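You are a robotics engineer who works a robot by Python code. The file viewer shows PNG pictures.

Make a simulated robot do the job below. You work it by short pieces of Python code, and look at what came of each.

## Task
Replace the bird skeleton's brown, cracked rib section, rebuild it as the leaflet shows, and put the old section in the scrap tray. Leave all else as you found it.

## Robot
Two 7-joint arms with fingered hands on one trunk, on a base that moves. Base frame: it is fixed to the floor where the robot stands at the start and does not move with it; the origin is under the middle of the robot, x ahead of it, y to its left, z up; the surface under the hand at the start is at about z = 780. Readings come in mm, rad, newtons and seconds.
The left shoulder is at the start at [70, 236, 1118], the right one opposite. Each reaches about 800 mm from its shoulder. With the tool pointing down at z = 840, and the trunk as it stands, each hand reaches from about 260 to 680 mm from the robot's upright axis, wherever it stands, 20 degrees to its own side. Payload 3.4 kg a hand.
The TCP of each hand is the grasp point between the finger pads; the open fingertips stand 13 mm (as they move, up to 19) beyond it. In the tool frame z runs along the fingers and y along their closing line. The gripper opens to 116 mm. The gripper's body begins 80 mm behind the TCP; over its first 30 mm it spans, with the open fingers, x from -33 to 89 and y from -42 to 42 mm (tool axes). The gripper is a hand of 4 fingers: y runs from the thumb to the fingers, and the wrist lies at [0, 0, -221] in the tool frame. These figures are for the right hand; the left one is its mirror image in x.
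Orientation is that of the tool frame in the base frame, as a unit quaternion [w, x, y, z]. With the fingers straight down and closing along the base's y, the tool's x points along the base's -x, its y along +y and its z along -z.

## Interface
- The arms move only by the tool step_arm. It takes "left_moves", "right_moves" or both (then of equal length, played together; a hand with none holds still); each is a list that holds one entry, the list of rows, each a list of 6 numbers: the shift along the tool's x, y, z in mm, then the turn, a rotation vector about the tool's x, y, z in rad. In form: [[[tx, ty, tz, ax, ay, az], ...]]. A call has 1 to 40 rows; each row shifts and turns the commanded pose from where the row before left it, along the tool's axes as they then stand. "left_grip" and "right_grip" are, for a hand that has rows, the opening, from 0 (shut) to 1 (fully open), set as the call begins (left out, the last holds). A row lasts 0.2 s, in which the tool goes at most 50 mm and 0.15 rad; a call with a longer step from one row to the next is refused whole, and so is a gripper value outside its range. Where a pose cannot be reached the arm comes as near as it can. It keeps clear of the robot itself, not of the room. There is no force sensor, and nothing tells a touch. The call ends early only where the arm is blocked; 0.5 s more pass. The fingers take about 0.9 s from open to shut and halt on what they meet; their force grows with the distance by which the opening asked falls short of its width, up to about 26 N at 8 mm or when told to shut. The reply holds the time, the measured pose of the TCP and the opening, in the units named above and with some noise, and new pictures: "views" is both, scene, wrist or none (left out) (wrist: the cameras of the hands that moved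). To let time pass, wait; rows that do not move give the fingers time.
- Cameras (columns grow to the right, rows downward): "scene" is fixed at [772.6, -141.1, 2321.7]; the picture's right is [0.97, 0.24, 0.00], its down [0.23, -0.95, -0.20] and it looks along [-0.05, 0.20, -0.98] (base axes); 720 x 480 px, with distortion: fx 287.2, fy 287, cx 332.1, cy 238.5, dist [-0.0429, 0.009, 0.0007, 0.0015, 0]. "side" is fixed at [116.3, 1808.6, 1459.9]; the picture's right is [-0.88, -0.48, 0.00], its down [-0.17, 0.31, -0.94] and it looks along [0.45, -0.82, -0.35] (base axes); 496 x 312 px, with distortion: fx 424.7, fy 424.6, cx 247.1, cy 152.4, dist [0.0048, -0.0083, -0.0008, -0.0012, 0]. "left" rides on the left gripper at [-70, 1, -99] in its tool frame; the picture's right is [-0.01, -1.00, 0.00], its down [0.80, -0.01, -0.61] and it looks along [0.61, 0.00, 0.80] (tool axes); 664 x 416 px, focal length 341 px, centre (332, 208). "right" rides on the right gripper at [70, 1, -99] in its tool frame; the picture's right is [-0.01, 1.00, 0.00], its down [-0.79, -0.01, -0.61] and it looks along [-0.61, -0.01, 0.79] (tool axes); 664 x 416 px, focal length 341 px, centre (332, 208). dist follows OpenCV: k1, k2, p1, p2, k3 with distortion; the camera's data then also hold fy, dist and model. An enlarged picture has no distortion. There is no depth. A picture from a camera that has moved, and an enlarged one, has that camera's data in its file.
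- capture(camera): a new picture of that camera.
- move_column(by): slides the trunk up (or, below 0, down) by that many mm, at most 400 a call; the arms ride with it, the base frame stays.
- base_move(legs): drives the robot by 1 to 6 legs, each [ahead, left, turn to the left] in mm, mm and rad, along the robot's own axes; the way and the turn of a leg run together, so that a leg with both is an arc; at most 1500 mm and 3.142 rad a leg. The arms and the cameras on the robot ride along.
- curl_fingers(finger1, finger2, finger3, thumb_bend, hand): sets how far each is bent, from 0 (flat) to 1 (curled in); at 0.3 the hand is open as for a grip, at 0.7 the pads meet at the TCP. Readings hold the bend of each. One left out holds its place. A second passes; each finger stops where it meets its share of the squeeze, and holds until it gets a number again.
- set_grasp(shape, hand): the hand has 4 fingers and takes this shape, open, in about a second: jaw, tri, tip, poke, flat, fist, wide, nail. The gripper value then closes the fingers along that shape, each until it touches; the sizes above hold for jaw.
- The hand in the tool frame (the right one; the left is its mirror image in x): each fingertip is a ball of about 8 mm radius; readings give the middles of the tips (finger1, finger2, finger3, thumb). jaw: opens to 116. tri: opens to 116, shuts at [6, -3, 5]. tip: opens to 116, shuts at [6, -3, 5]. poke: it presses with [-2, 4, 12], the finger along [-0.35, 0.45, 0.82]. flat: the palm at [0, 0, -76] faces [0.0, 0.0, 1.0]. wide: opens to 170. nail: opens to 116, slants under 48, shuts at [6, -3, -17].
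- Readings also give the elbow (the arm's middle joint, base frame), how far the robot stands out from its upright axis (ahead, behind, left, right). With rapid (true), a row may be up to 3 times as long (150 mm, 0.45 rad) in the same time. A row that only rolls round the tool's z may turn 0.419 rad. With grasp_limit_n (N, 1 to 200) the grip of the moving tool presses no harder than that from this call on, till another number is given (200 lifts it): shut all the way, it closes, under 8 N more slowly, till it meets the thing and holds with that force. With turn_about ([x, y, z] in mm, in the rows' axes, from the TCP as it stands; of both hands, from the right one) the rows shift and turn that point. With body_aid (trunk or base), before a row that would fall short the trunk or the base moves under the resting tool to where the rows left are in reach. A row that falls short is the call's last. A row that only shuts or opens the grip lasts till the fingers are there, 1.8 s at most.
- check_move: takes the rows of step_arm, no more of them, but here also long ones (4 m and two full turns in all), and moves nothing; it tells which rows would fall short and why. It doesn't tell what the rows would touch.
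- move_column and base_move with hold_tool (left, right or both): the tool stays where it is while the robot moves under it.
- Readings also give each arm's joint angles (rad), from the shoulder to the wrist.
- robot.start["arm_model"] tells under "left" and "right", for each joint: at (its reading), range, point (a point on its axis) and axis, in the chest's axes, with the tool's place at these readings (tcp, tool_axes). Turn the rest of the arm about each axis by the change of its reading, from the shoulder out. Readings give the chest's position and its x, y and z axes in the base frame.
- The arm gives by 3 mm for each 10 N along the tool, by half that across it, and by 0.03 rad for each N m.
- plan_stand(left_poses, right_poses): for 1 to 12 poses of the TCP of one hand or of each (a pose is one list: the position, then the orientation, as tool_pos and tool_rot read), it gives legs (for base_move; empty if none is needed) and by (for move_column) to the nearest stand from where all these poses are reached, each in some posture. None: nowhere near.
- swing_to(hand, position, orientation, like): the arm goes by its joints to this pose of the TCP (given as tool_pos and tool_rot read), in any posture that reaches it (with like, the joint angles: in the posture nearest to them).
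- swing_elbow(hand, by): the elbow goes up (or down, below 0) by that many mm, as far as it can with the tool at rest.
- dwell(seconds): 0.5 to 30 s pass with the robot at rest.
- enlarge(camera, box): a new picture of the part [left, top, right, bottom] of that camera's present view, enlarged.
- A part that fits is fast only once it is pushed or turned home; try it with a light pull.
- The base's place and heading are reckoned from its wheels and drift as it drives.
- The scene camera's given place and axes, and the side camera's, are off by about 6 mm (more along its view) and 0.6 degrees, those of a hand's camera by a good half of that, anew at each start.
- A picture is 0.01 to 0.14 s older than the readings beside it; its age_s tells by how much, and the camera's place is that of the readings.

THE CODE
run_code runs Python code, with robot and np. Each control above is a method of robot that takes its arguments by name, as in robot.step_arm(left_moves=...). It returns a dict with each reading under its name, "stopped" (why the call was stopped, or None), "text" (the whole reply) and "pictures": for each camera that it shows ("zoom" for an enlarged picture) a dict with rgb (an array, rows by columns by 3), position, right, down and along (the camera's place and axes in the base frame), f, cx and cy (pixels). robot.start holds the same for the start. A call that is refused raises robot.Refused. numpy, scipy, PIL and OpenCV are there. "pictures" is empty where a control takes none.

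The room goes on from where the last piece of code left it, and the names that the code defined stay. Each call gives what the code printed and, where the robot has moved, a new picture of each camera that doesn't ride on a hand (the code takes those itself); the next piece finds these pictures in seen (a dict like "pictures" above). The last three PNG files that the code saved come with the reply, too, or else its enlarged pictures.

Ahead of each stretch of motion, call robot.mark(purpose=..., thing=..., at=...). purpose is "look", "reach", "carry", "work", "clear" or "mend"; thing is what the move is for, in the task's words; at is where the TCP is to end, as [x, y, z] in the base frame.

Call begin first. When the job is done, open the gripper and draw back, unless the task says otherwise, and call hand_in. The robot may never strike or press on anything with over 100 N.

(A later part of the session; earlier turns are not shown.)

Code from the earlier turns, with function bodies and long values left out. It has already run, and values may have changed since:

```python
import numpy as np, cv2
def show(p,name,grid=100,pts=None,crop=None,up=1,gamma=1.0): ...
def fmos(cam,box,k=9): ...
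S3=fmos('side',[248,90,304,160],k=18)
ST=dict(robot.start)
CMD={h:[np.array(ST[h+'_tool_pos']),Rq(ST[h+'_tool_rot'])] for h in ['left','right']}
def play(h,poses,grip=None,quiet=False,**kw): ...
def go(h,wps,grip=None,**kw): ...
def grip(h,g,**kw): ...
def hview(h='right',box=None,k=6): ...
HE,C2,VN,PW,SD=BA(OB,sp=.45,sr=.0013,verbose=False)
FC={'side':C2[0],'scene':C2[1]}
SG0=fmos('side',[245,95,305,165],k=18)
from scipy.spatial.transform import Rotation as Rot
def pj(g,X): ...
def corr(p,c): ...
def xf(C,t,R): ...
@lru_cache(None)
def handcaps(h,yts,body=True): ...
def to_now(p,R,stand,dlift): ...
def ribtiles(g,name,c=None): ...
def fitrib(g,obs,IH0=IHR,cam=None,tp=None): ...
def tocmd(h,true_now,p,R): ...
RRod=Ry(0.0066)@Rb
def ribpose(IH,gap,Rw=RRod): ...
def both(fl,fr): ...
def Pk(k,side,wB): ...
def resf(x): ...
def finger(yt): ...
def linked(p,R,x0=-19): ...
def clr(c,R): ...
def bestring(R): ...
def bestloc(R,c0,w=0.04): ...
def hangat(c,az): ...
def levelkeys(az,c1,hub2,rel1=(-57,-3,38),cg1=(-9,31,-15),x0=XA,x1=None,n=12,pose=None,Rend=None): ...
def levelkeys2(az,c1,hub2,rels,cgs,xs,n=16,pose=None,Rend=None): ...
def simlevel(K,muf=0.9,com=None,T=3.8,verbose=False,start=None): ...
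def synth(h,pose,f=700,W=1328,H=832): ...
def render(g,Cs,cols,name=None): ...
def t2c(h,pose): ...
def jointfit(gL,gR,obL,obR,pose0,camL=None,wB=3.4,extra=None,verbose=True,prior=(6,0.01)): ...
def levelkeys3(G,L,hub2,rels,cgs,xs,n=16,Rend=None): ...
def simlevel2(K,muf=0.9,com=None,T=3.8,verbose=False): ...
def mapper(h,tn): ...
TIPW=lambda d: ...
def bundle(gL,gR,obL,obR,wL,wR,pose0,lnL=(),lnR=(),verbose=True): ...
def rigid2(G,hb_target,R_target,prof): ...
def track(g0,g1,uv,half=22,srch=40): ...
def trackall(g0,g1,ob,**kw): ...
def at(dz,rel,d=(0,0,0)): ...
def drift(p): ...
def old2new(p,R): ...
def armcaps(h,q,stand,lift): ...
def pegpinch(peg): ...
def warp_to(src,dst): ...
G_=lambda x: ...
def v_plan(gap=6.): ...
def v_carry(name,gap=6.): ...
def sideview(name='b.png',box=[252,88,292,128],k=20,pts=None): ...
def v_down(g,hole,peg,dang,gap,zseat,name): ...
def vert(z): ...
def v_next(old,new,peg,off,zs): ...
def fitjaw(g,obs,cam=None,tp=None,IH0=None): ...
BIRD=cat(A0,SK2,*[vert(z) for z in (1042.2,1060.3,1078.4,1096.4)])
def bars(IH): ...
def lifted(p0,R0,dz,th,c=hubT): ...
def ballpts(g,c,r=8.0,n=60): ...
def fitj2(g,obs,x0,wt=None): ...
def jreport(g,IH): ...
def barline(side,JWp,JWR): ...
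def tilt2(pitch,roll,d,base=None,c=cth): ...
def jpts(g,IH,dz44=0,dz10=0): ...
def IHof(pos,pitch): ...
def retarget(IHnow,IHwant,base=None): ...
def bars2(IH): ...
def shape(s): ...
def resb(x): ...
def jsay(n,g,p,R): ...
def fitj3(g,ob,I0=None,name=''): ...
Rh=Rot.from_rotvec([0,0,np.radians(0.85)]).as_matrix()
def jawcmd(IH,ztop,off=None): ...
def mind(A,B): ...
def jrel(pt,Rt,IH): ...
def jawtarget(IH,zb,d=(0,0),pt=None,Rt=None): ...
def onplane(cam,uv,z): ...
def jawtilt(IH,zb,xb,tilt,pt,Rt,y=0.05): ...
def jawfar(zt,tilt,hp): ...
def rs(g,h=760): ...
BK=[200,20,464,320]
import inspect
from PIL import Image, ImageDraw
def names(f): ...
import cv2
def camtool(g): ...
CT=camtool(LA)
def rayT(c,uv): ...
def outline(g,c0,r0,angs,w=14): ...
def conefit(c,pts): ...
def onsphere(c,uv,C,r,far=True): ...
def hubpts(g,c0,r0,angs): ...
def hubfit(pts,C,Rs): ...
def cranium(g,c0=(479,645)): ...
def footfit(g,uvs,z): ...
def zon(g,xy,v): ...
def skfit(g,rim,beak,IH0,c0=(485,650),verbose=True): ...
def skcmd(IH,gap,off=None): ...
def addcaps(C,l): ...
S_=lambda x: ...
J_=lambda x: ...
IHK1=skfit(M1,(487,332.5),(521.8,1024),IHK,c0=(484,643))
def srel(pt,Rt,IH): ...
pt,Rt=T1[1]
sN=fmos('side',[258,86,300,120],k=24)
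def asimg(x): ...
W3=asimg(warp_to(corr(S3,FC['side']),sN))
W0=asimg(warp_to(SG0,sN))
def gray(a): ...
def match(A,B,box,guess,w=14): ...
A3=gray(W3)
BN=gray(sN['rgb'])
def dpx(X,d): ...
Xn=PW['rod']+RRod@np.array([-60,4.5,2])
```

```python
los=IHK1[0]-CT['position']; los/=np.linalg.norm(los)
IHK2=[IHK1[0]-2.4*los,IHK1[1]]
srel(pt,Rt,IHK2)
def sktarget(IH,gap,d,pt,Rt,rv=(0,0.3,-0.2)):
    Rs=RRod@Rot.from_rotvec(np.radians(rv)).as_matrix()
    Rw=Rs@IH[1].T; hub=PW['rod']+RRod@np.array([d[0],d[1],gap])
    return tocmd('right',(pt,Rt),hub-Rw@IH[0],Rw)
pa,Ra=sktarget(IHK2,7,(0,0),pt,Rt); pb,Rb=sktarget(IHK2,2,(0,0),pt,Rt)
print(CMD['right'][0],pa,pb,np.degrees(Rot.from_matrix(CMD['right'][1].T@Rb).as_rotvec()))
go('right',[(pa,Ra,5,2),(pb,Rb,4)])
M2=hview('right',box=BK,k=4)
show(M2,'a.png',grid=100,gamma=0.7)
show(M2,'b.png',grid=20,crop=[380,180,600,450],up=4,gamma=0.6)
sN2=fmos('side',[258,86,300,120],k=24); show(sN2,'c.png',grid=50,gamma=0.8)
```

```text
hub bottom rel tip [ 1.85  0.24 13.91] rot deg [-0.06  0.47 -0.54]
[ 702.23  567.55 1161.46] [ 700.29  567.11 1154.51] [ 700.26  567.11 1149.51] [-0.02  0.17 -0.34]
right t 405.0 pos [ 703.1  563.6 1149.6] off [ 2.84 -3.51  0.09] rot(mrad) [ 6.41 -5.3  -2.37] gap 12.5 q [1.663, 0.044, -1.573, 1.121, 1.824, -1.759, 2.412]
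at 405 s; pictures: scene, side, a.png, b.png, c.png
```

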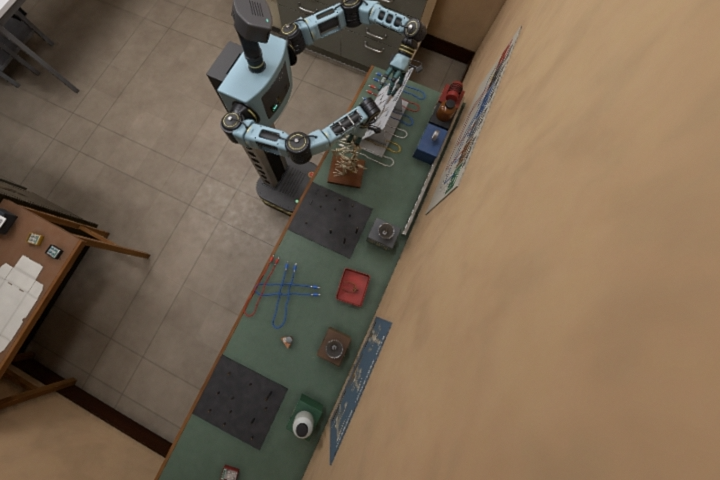

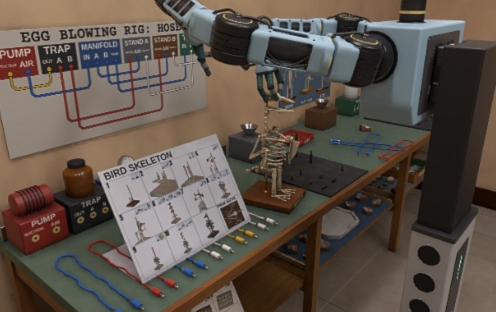

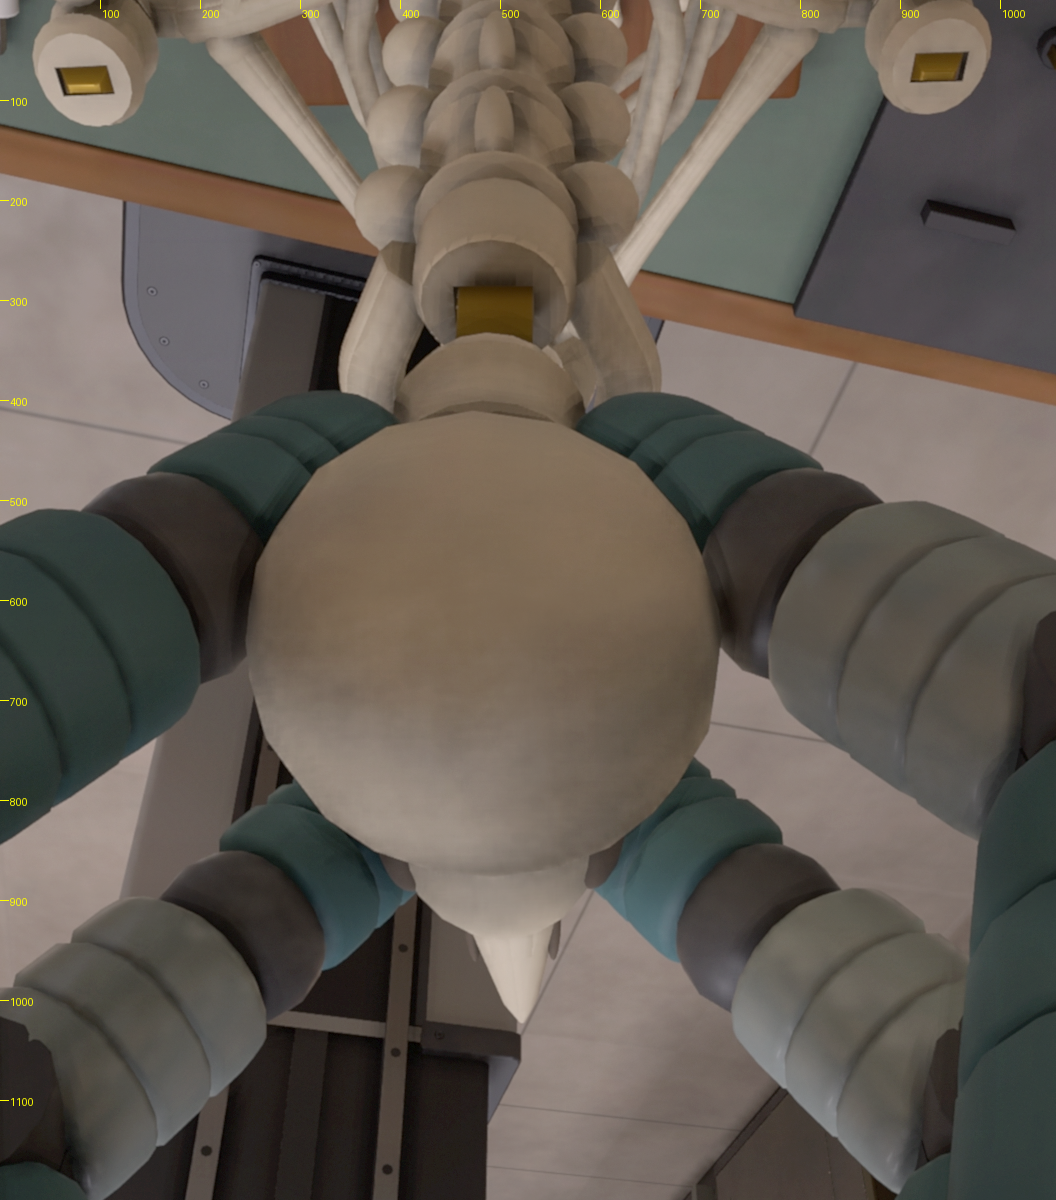

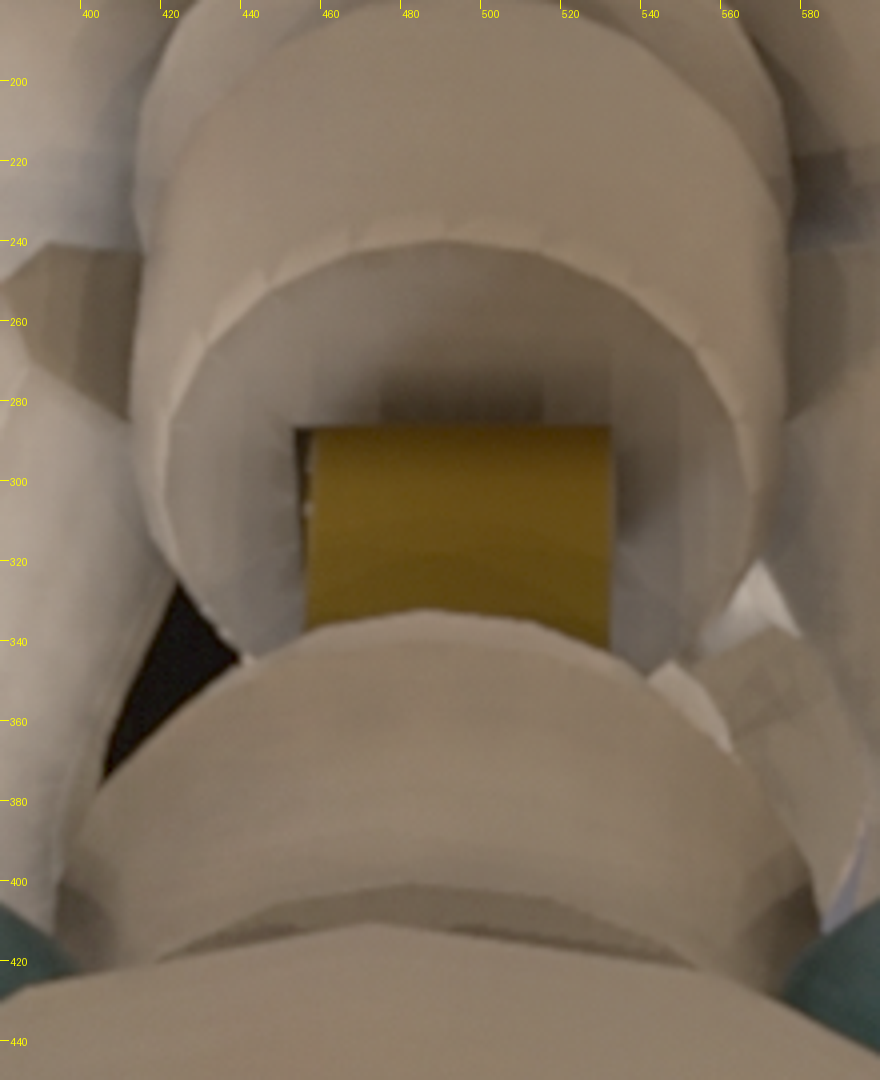

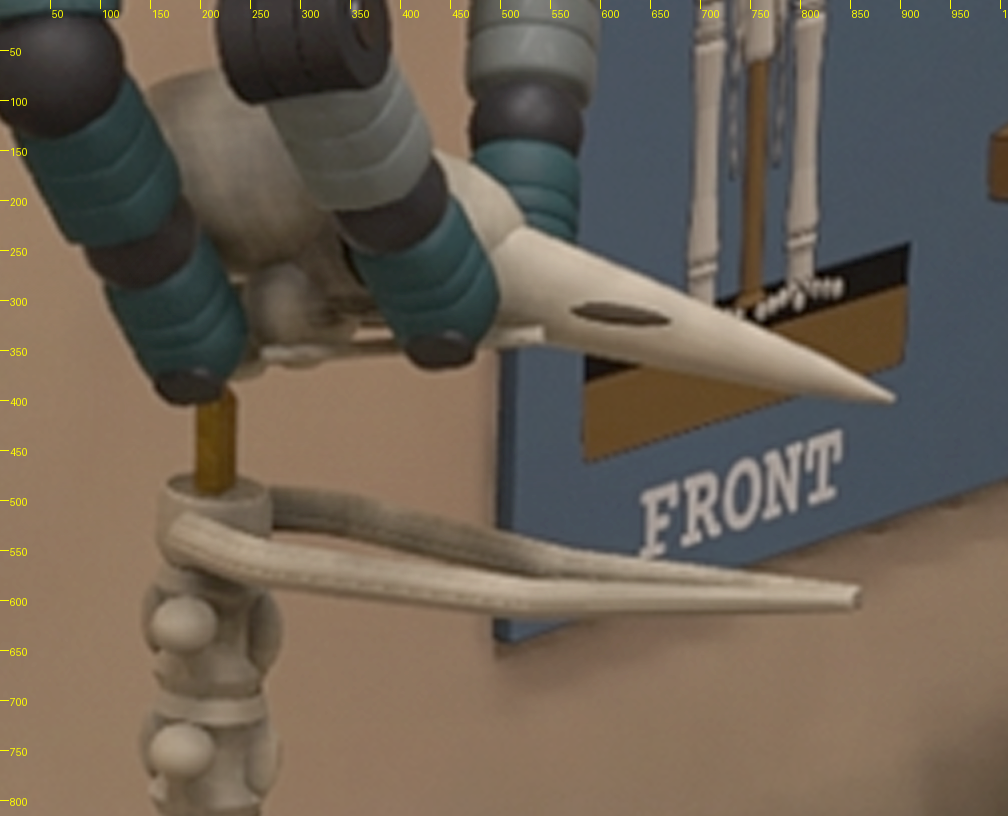

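```python
def skside(s,guess):
    B=gray(s['rgb']); bg,_=match(A3,B,(430,570,520,620),(45,38))
    m,sc=match(A3,B,(520,360,630,398),guess); d=m-bg
    z=-d[1]/7.31; print('nostril',m.round(1),sc,'above original seat',round(z,2),'dx~',round(-(d[0]-0.18*z)/6.94,2)); return d
skside(sN2,(48,-66))
p0,R0=CMD['right']; dn=-(Rh.T@RRod[:,2]); lat=Rh.T@RRod[:,1]
robot.mark(purpose='work',thing='skull',at=[float(x) for x in p0+dn*14.5])
play('right',[(p0+dn*z-lat*0.3,R0) for z in (0.8,2.0,3.5,5.2,7.0)])
M3=hview('right',box=BK,k=4)
show(M3,'a.png',grid=100,gamma=0.7)
sN3=fmos('side',[258,86,300,120],k=24); show(sN3,'c.png',grid=50,gamma=0.8)
skside(sN3,(47,-15)); print(cranium(M3,(484,643)),cranium(M2,(484,643)))
```

```text
nostril [ 48.1 -66.7] 0.993 above original seat 14.37 dx~ -0.04
right t 406.4 pos [ 703.   562.8 1142.9] off [ 2.78 -4.01  0.39] rot(mrad) [ 6.41 -5.3  -2.37] gap 12.5 q [1.649, 0.045, -1.578, 1.124, 1.815, -1.747, 2.41]
nostril [ 48.  -13.1] 0.995 above original seat 6.95 dx~ -0.17
(array([ 14.7 ,  -0.9 , -12.54]), array([481.7 , 644.17])) (array([ 14.71,  -0.85, -12.49]), array([482.37, 643.59]))
at 406 s; pictures: scene, side, a.png, c.png
```

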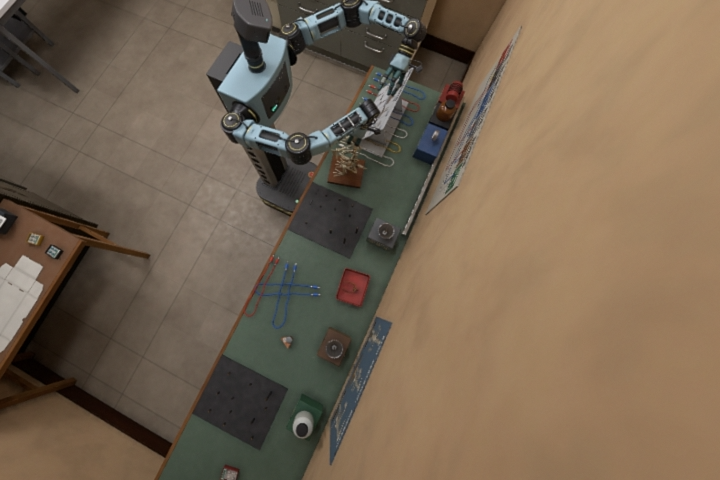

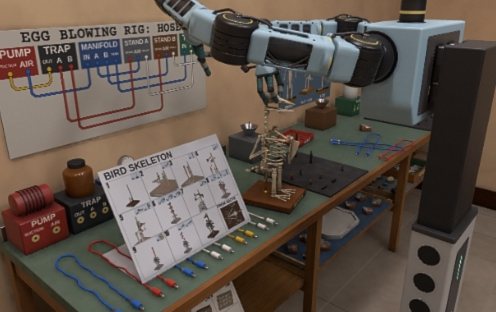

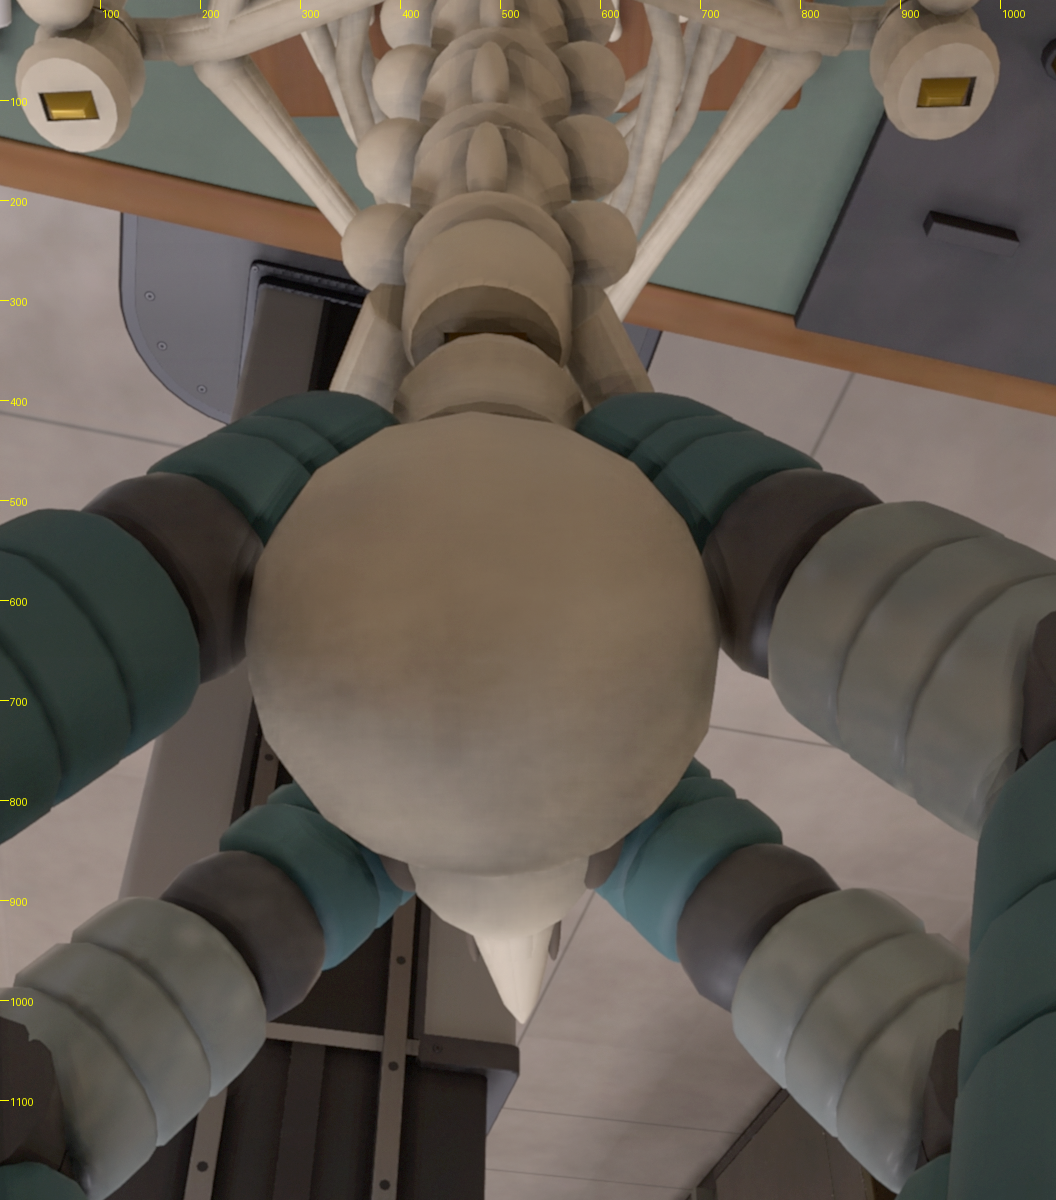

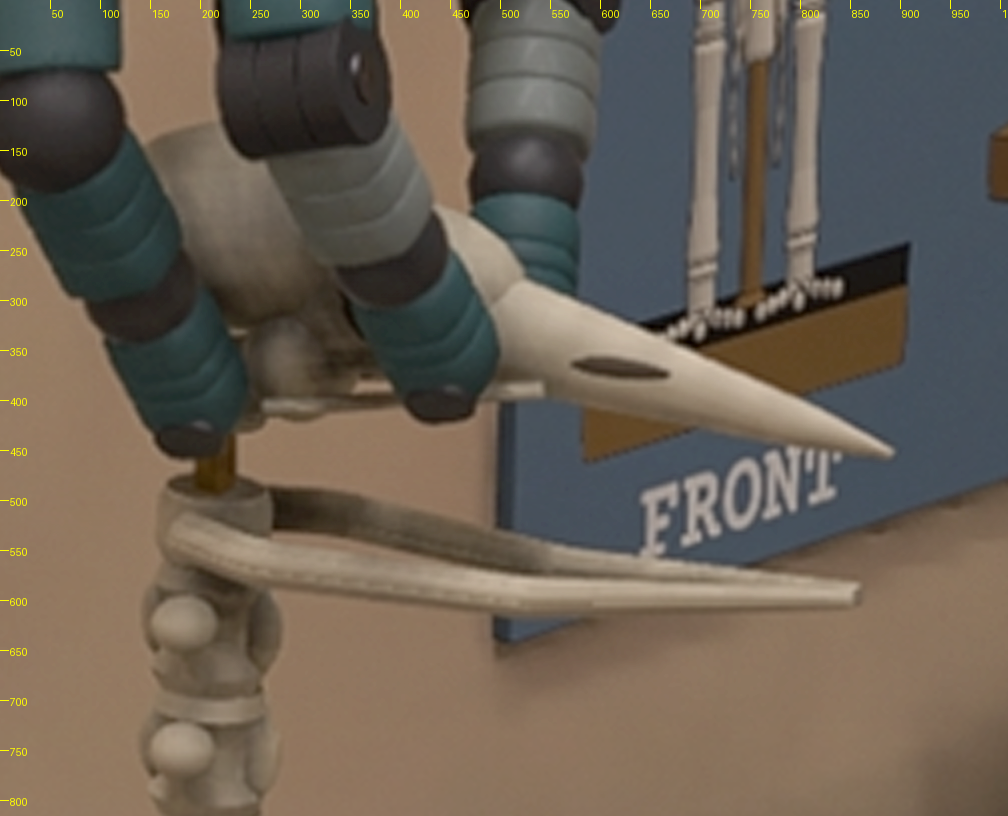

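```python
p0,R0=CMD['right']
play('right',[(p0+dn*z+lat*0.15,R0) for z in (1.8,3.8,5.5,6.6,7.1)])
M4=hview('right',box=BK,k=4)
show(M4,'a.png',grid=100,gamma=0.7)
sN4=fmos('side',[258,86,300,120],k=24); show(sN4,'c.png',grid=50,gamma=0.8)
skside(sN4,(46,38)); print(cranium(M4,(484,643)))
```

```text
right t 407.7 pos [ 703.4  563.3 1134.6] off [ 3.23 -3.66 -0.81] rot(mrad) [ 6.41 -5.3  -2.37] gap 12.5 q [1.637, 0.051, -1.583, 1.129, 1.806, -1.737, 2.41]
nostril [47.7 36.6] 0.994 above original seat -0.02 dx~ -0.34
(array([ 14.7 ,  -1.  , -12.63]), array([480.37, 644.73]))
at 408 s; pictures: scene, side, a.png, c.png
```

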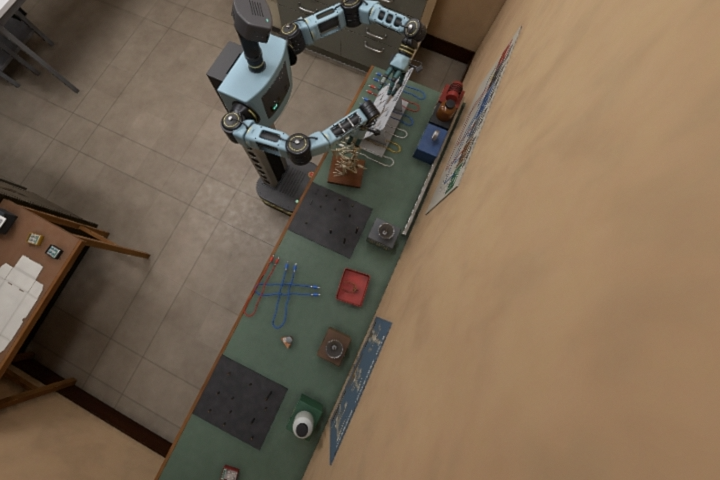

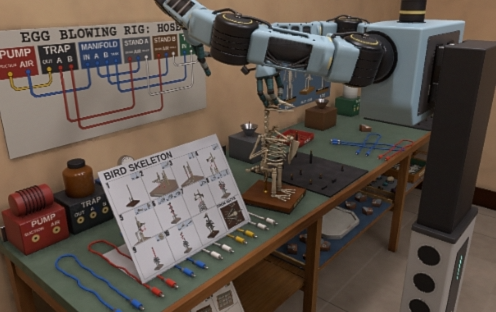

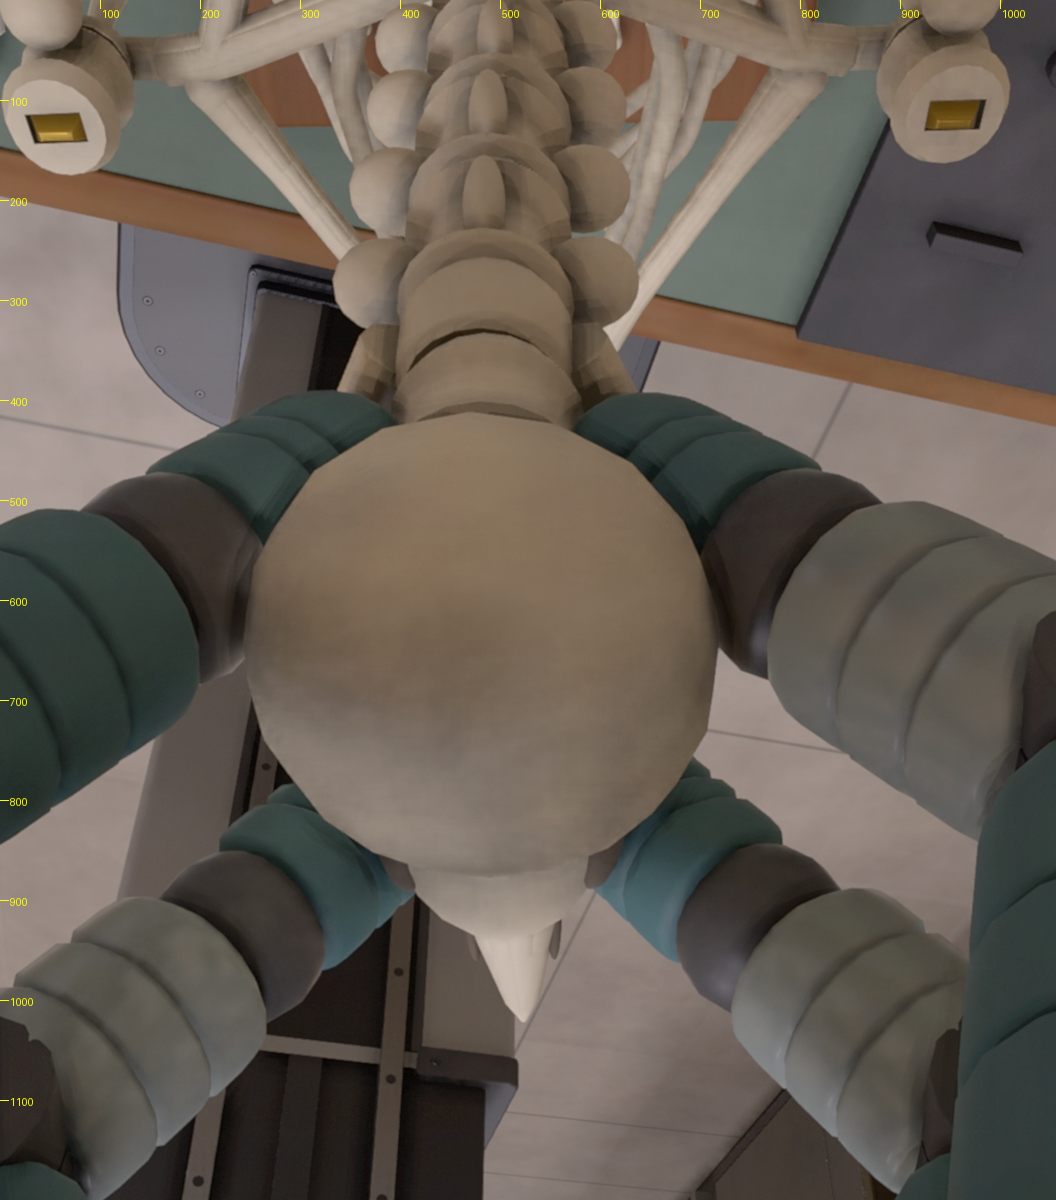

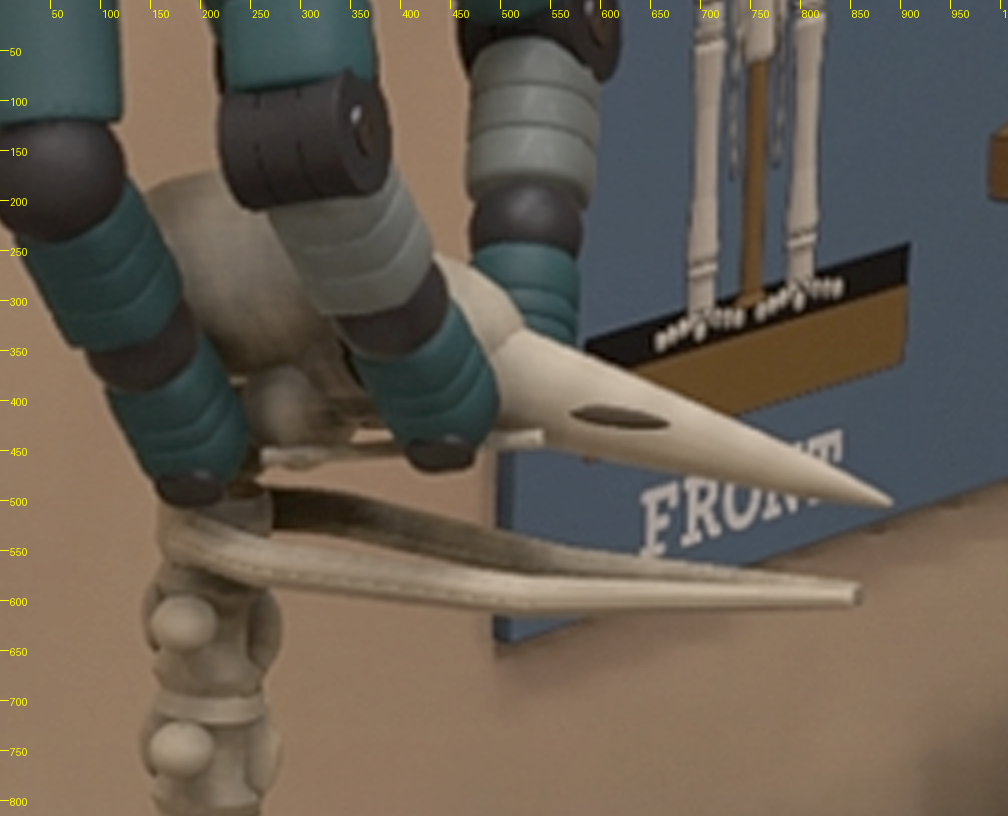

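```python
p0,R0=CMD['right']
for y in (20,28,36): print(y,mind(xf(handcaps('right',(y,y,y,y)),p0+np.array([3,5.4,0]),R0),BIRD))
robot.mark(purpose='clear',thing='skull',at=[float(x) for x in p0])
grip('right',0.45)
M5=hview('right',box=BK,k=4)
show(M5,'a.png',grid=100,gamma=0.7)
sN5=fmos('side',[258,86,300,120],k=24); show(sN5,'c.png',grid=50,gamma=0.8)
skside(sN5,(46,38)); print(ST['right_fingertips'])
```

```text
20 [('tip+x-y', 'rod', 7.8)]
28 [('tip+x-y', 'rod', 15.8)]
36 [('tip+x-y', 'rod', 23.8)]
right t 408.9 pos [ 703.4  562.9 1134.2] off [ 3.23 -4.06 -1.21] rot(mrad) [ 6.41 -5.3  -2.37] gap 52.0 q [1.637, 0.049, -1.583, 1.129, 1.805, -1.737, 2.41]
nostril [38.9 52. ] 0.844 above original seat -1.87 dx~ 0.87
[[18.8, 34.2, 3.9], [-19.7, 34.4, 5.3], [-18.7, -33.2, 4.9], [19.4, -33.3, 4.5]]
at 409 s; pictures: scene, side, a.png, c.png
```

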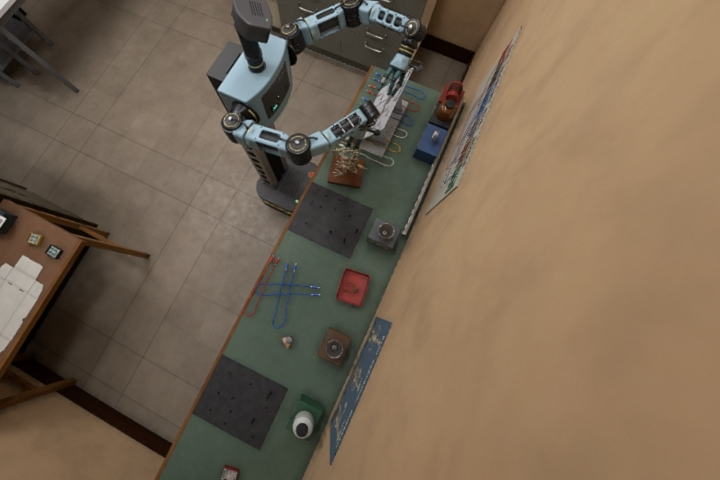

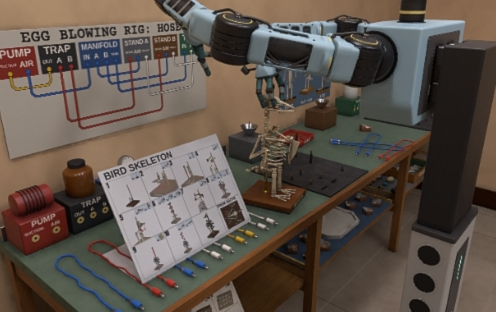

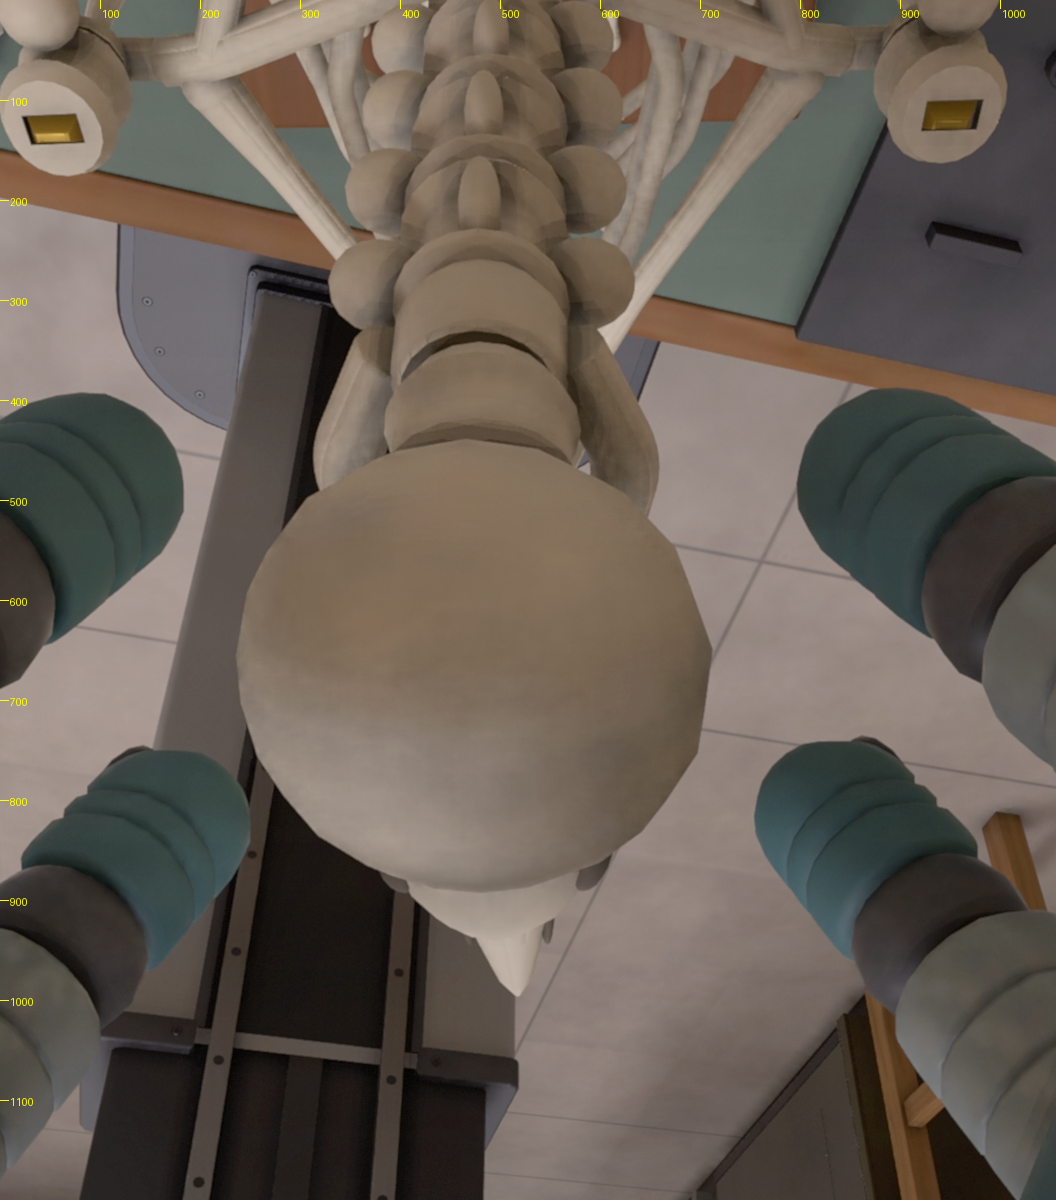

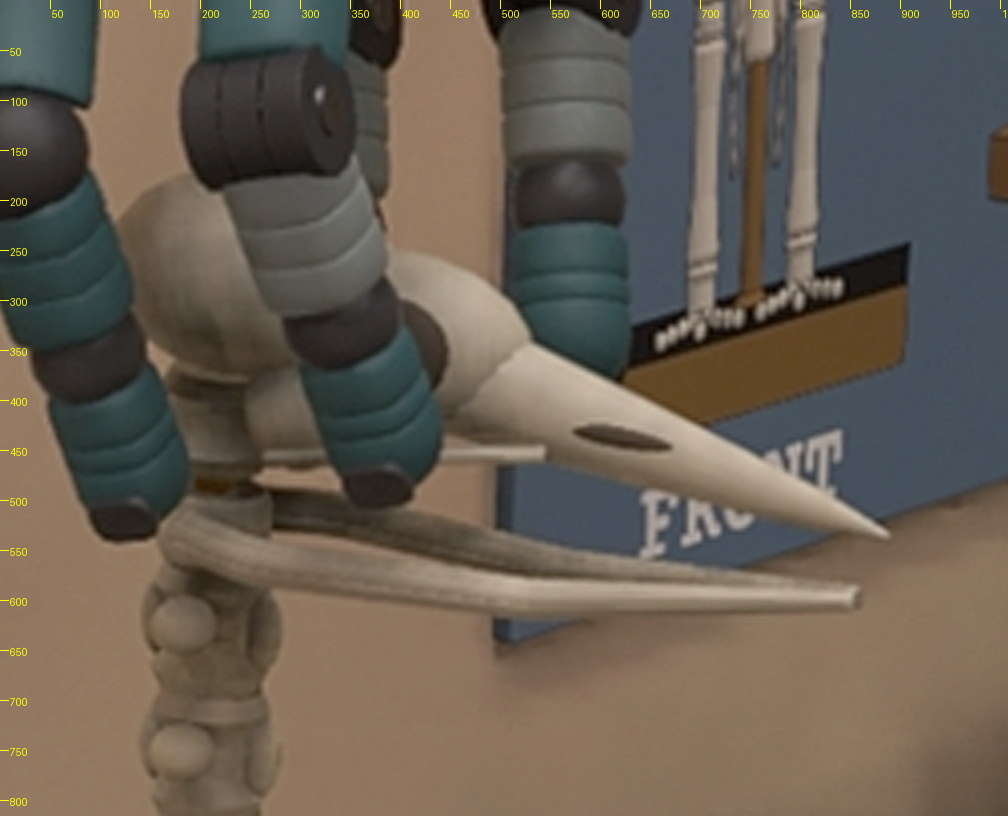

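```python
M_=np.float32([[1,0,45.2],[0,1,38.3]])
W3s=cv2.warpAffine(np.ascontiguousarray(W3).astype(np.uint8),M_,(W3.shape[1],W3.shape[0]))
def crop3(imgs,box,up):
    l,t,r,b=box
    out=np.hstack([cv2.resize(np.ascontiguousarray(im[t:b,l:r]).astype(np.uint8),None,fx=up,fy=up,interpolation=cv2.INTER_CUBIC) for im in imgs])
    out=(255*(out/255.)**0.7).astype(np.uint8)
    im=Image.fromarray(out); d=ImageDraw.Draw(im)
    for v in range((t//20+1)*20,b,20): d.line([(0,(v-t)*up),(10,(v-t)*up)],fill=(255,255,0)); d.text((12,(v-t)*up-5),str(v),fill=(255,255,0))
    return im
crop3([W3s,sN4['rgb'],sN5['rgb']],(130,350,330,600),3).save('a.png')
show(M5,'b.png',grid=20,crop=[370,240,600,470],up=4,gamma=0.6)
show(M4,'c.png',grid=20,crop=[370,240,600,470],up=4,gamma=0.6)
```

```text
at 409 s; pictures: a.png, b.png, c.png
```

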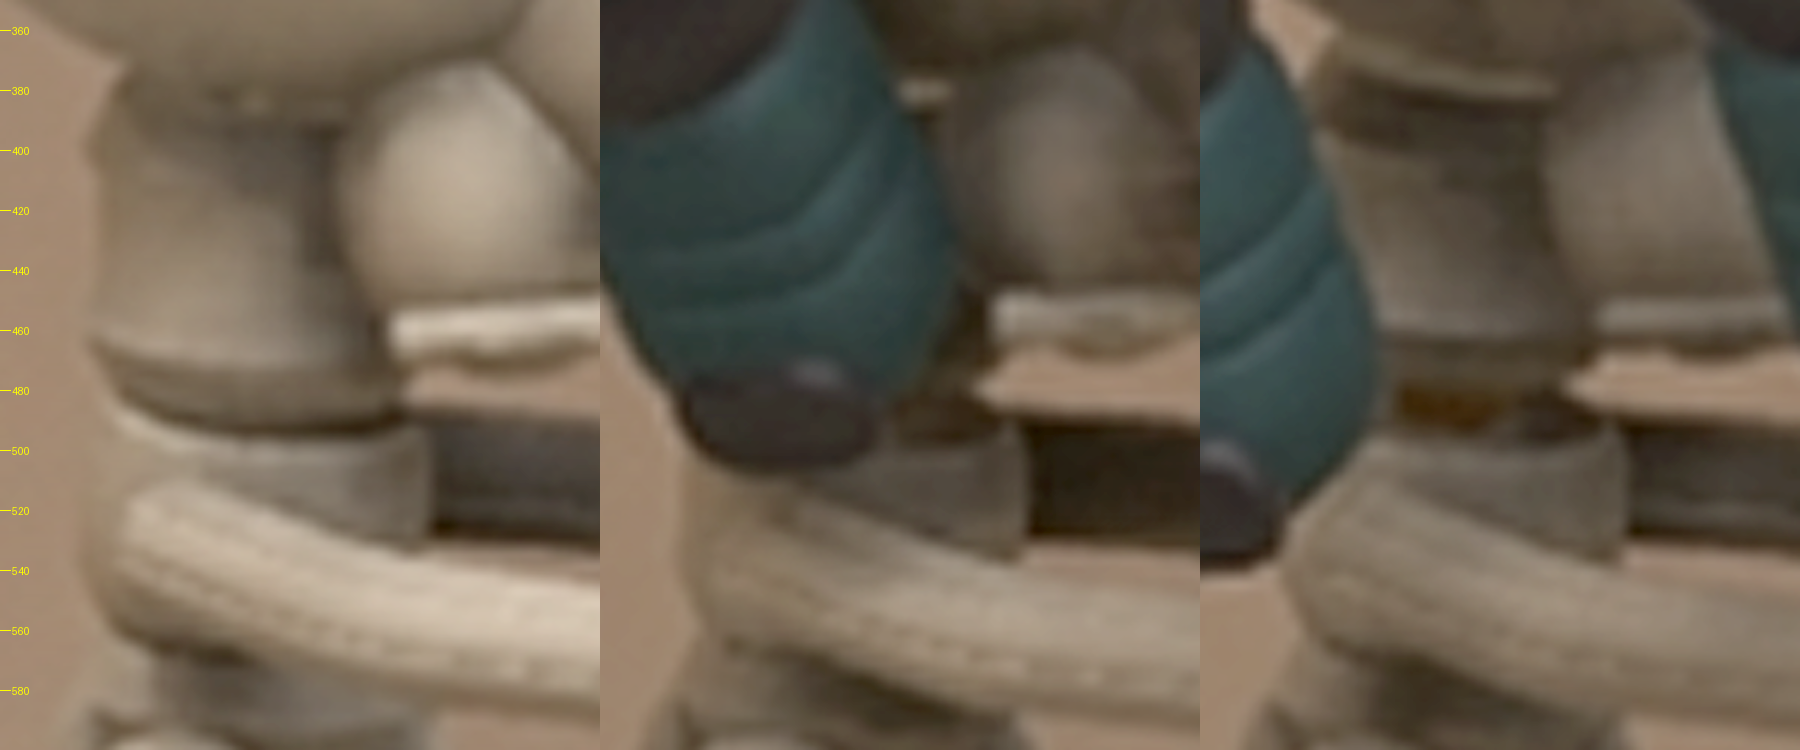

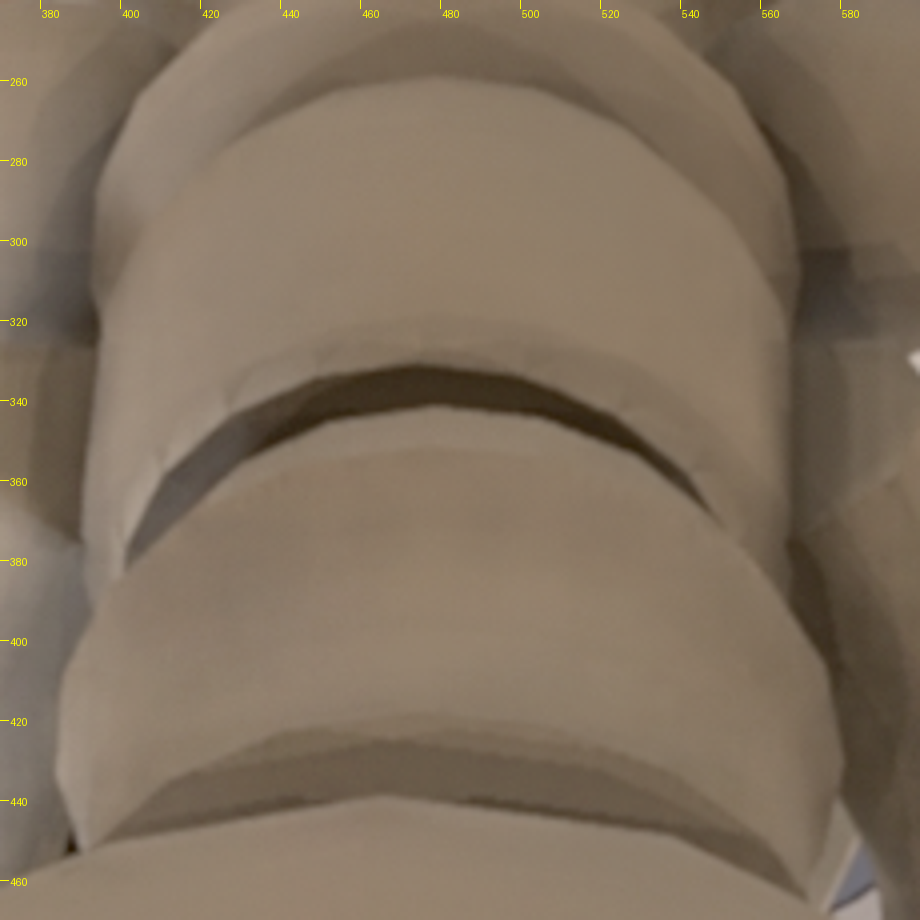

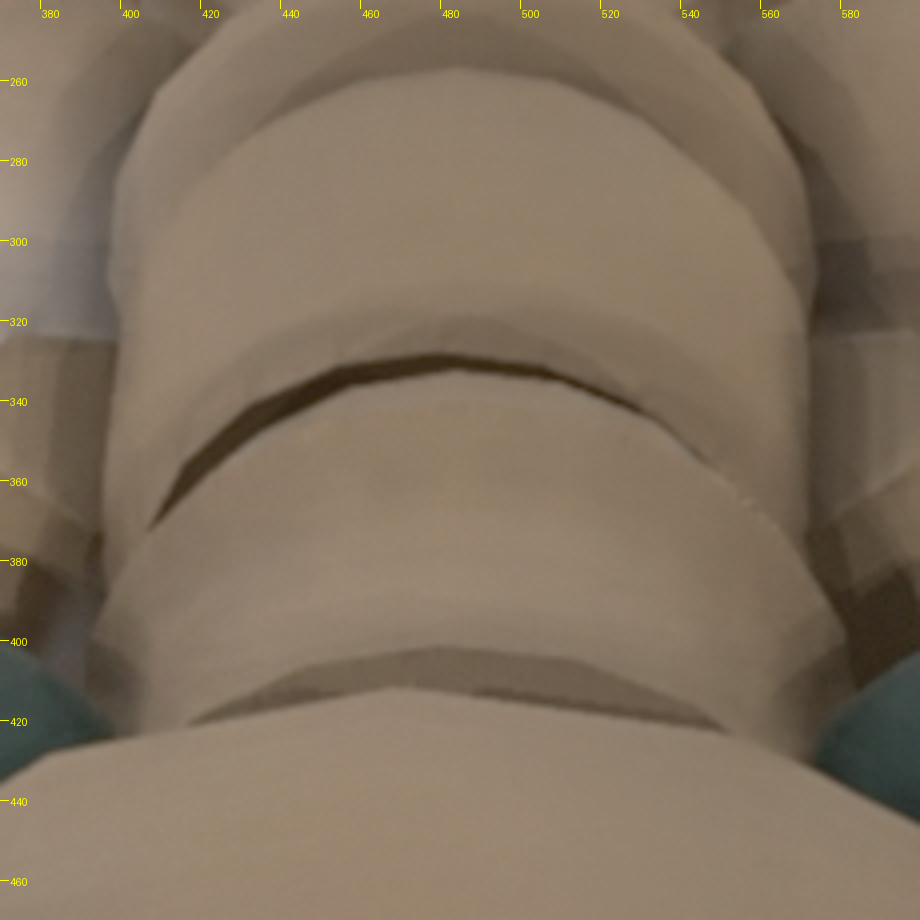

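```python
p0,R0=CMD['right']; upc=-dn; fx=Rh.T@RRod[:,0]
print(IHK2[1].T@(np.array([19,-0.6,4.5])-IHK2[0]))
pu=p0+upc*43.5+lat*0.6+fx*0.5
robot.mark(purpose='reach',thing='skull',at=[float(x) for x in pu])
go('right',[(pu,R0,14)])
grip('right',0.0)
sN6=fmos('side',[256,84,298,118],k=24); show(sN6,'c.png',grid=50,gamma=0.8)
M6=hview('right',box=[200,0,464,300],k=4); show(M6,'a.png',grid=100,gamma=0.7)
print(ST['right_fingertips'])
```

```text
[-1.55 -0.05 10.61]
right t 410.2 pos [ 703.1  564.6 1178. ] off [ 2.16 -2.97 -0.9 ] rot(mrad) [ 6.41 -5.3  -2.37] gap 52.1 q [1.721, 0.035, -1.557, 1.098, 1.868, -1.801, 2.412]
right t 412.9 pos [ 703.2  564.5 1177.9] off [ 2.26 -3.07 -1.  ] rot(mrad) [ 6.41 -5.3  -2.37] gap 0.2 q [1.721, 0.035, -1.557, 1.098, 1.868, -1.803, 2.41]
[[18.8, 7.7, 5.2], [-19.6, 5.8, 5.3], [-19.1, -7.8, 5.1], [18.8, -5.5, 5.0]]
at 413 s; pictures: scene, side, c.png, a.png
```

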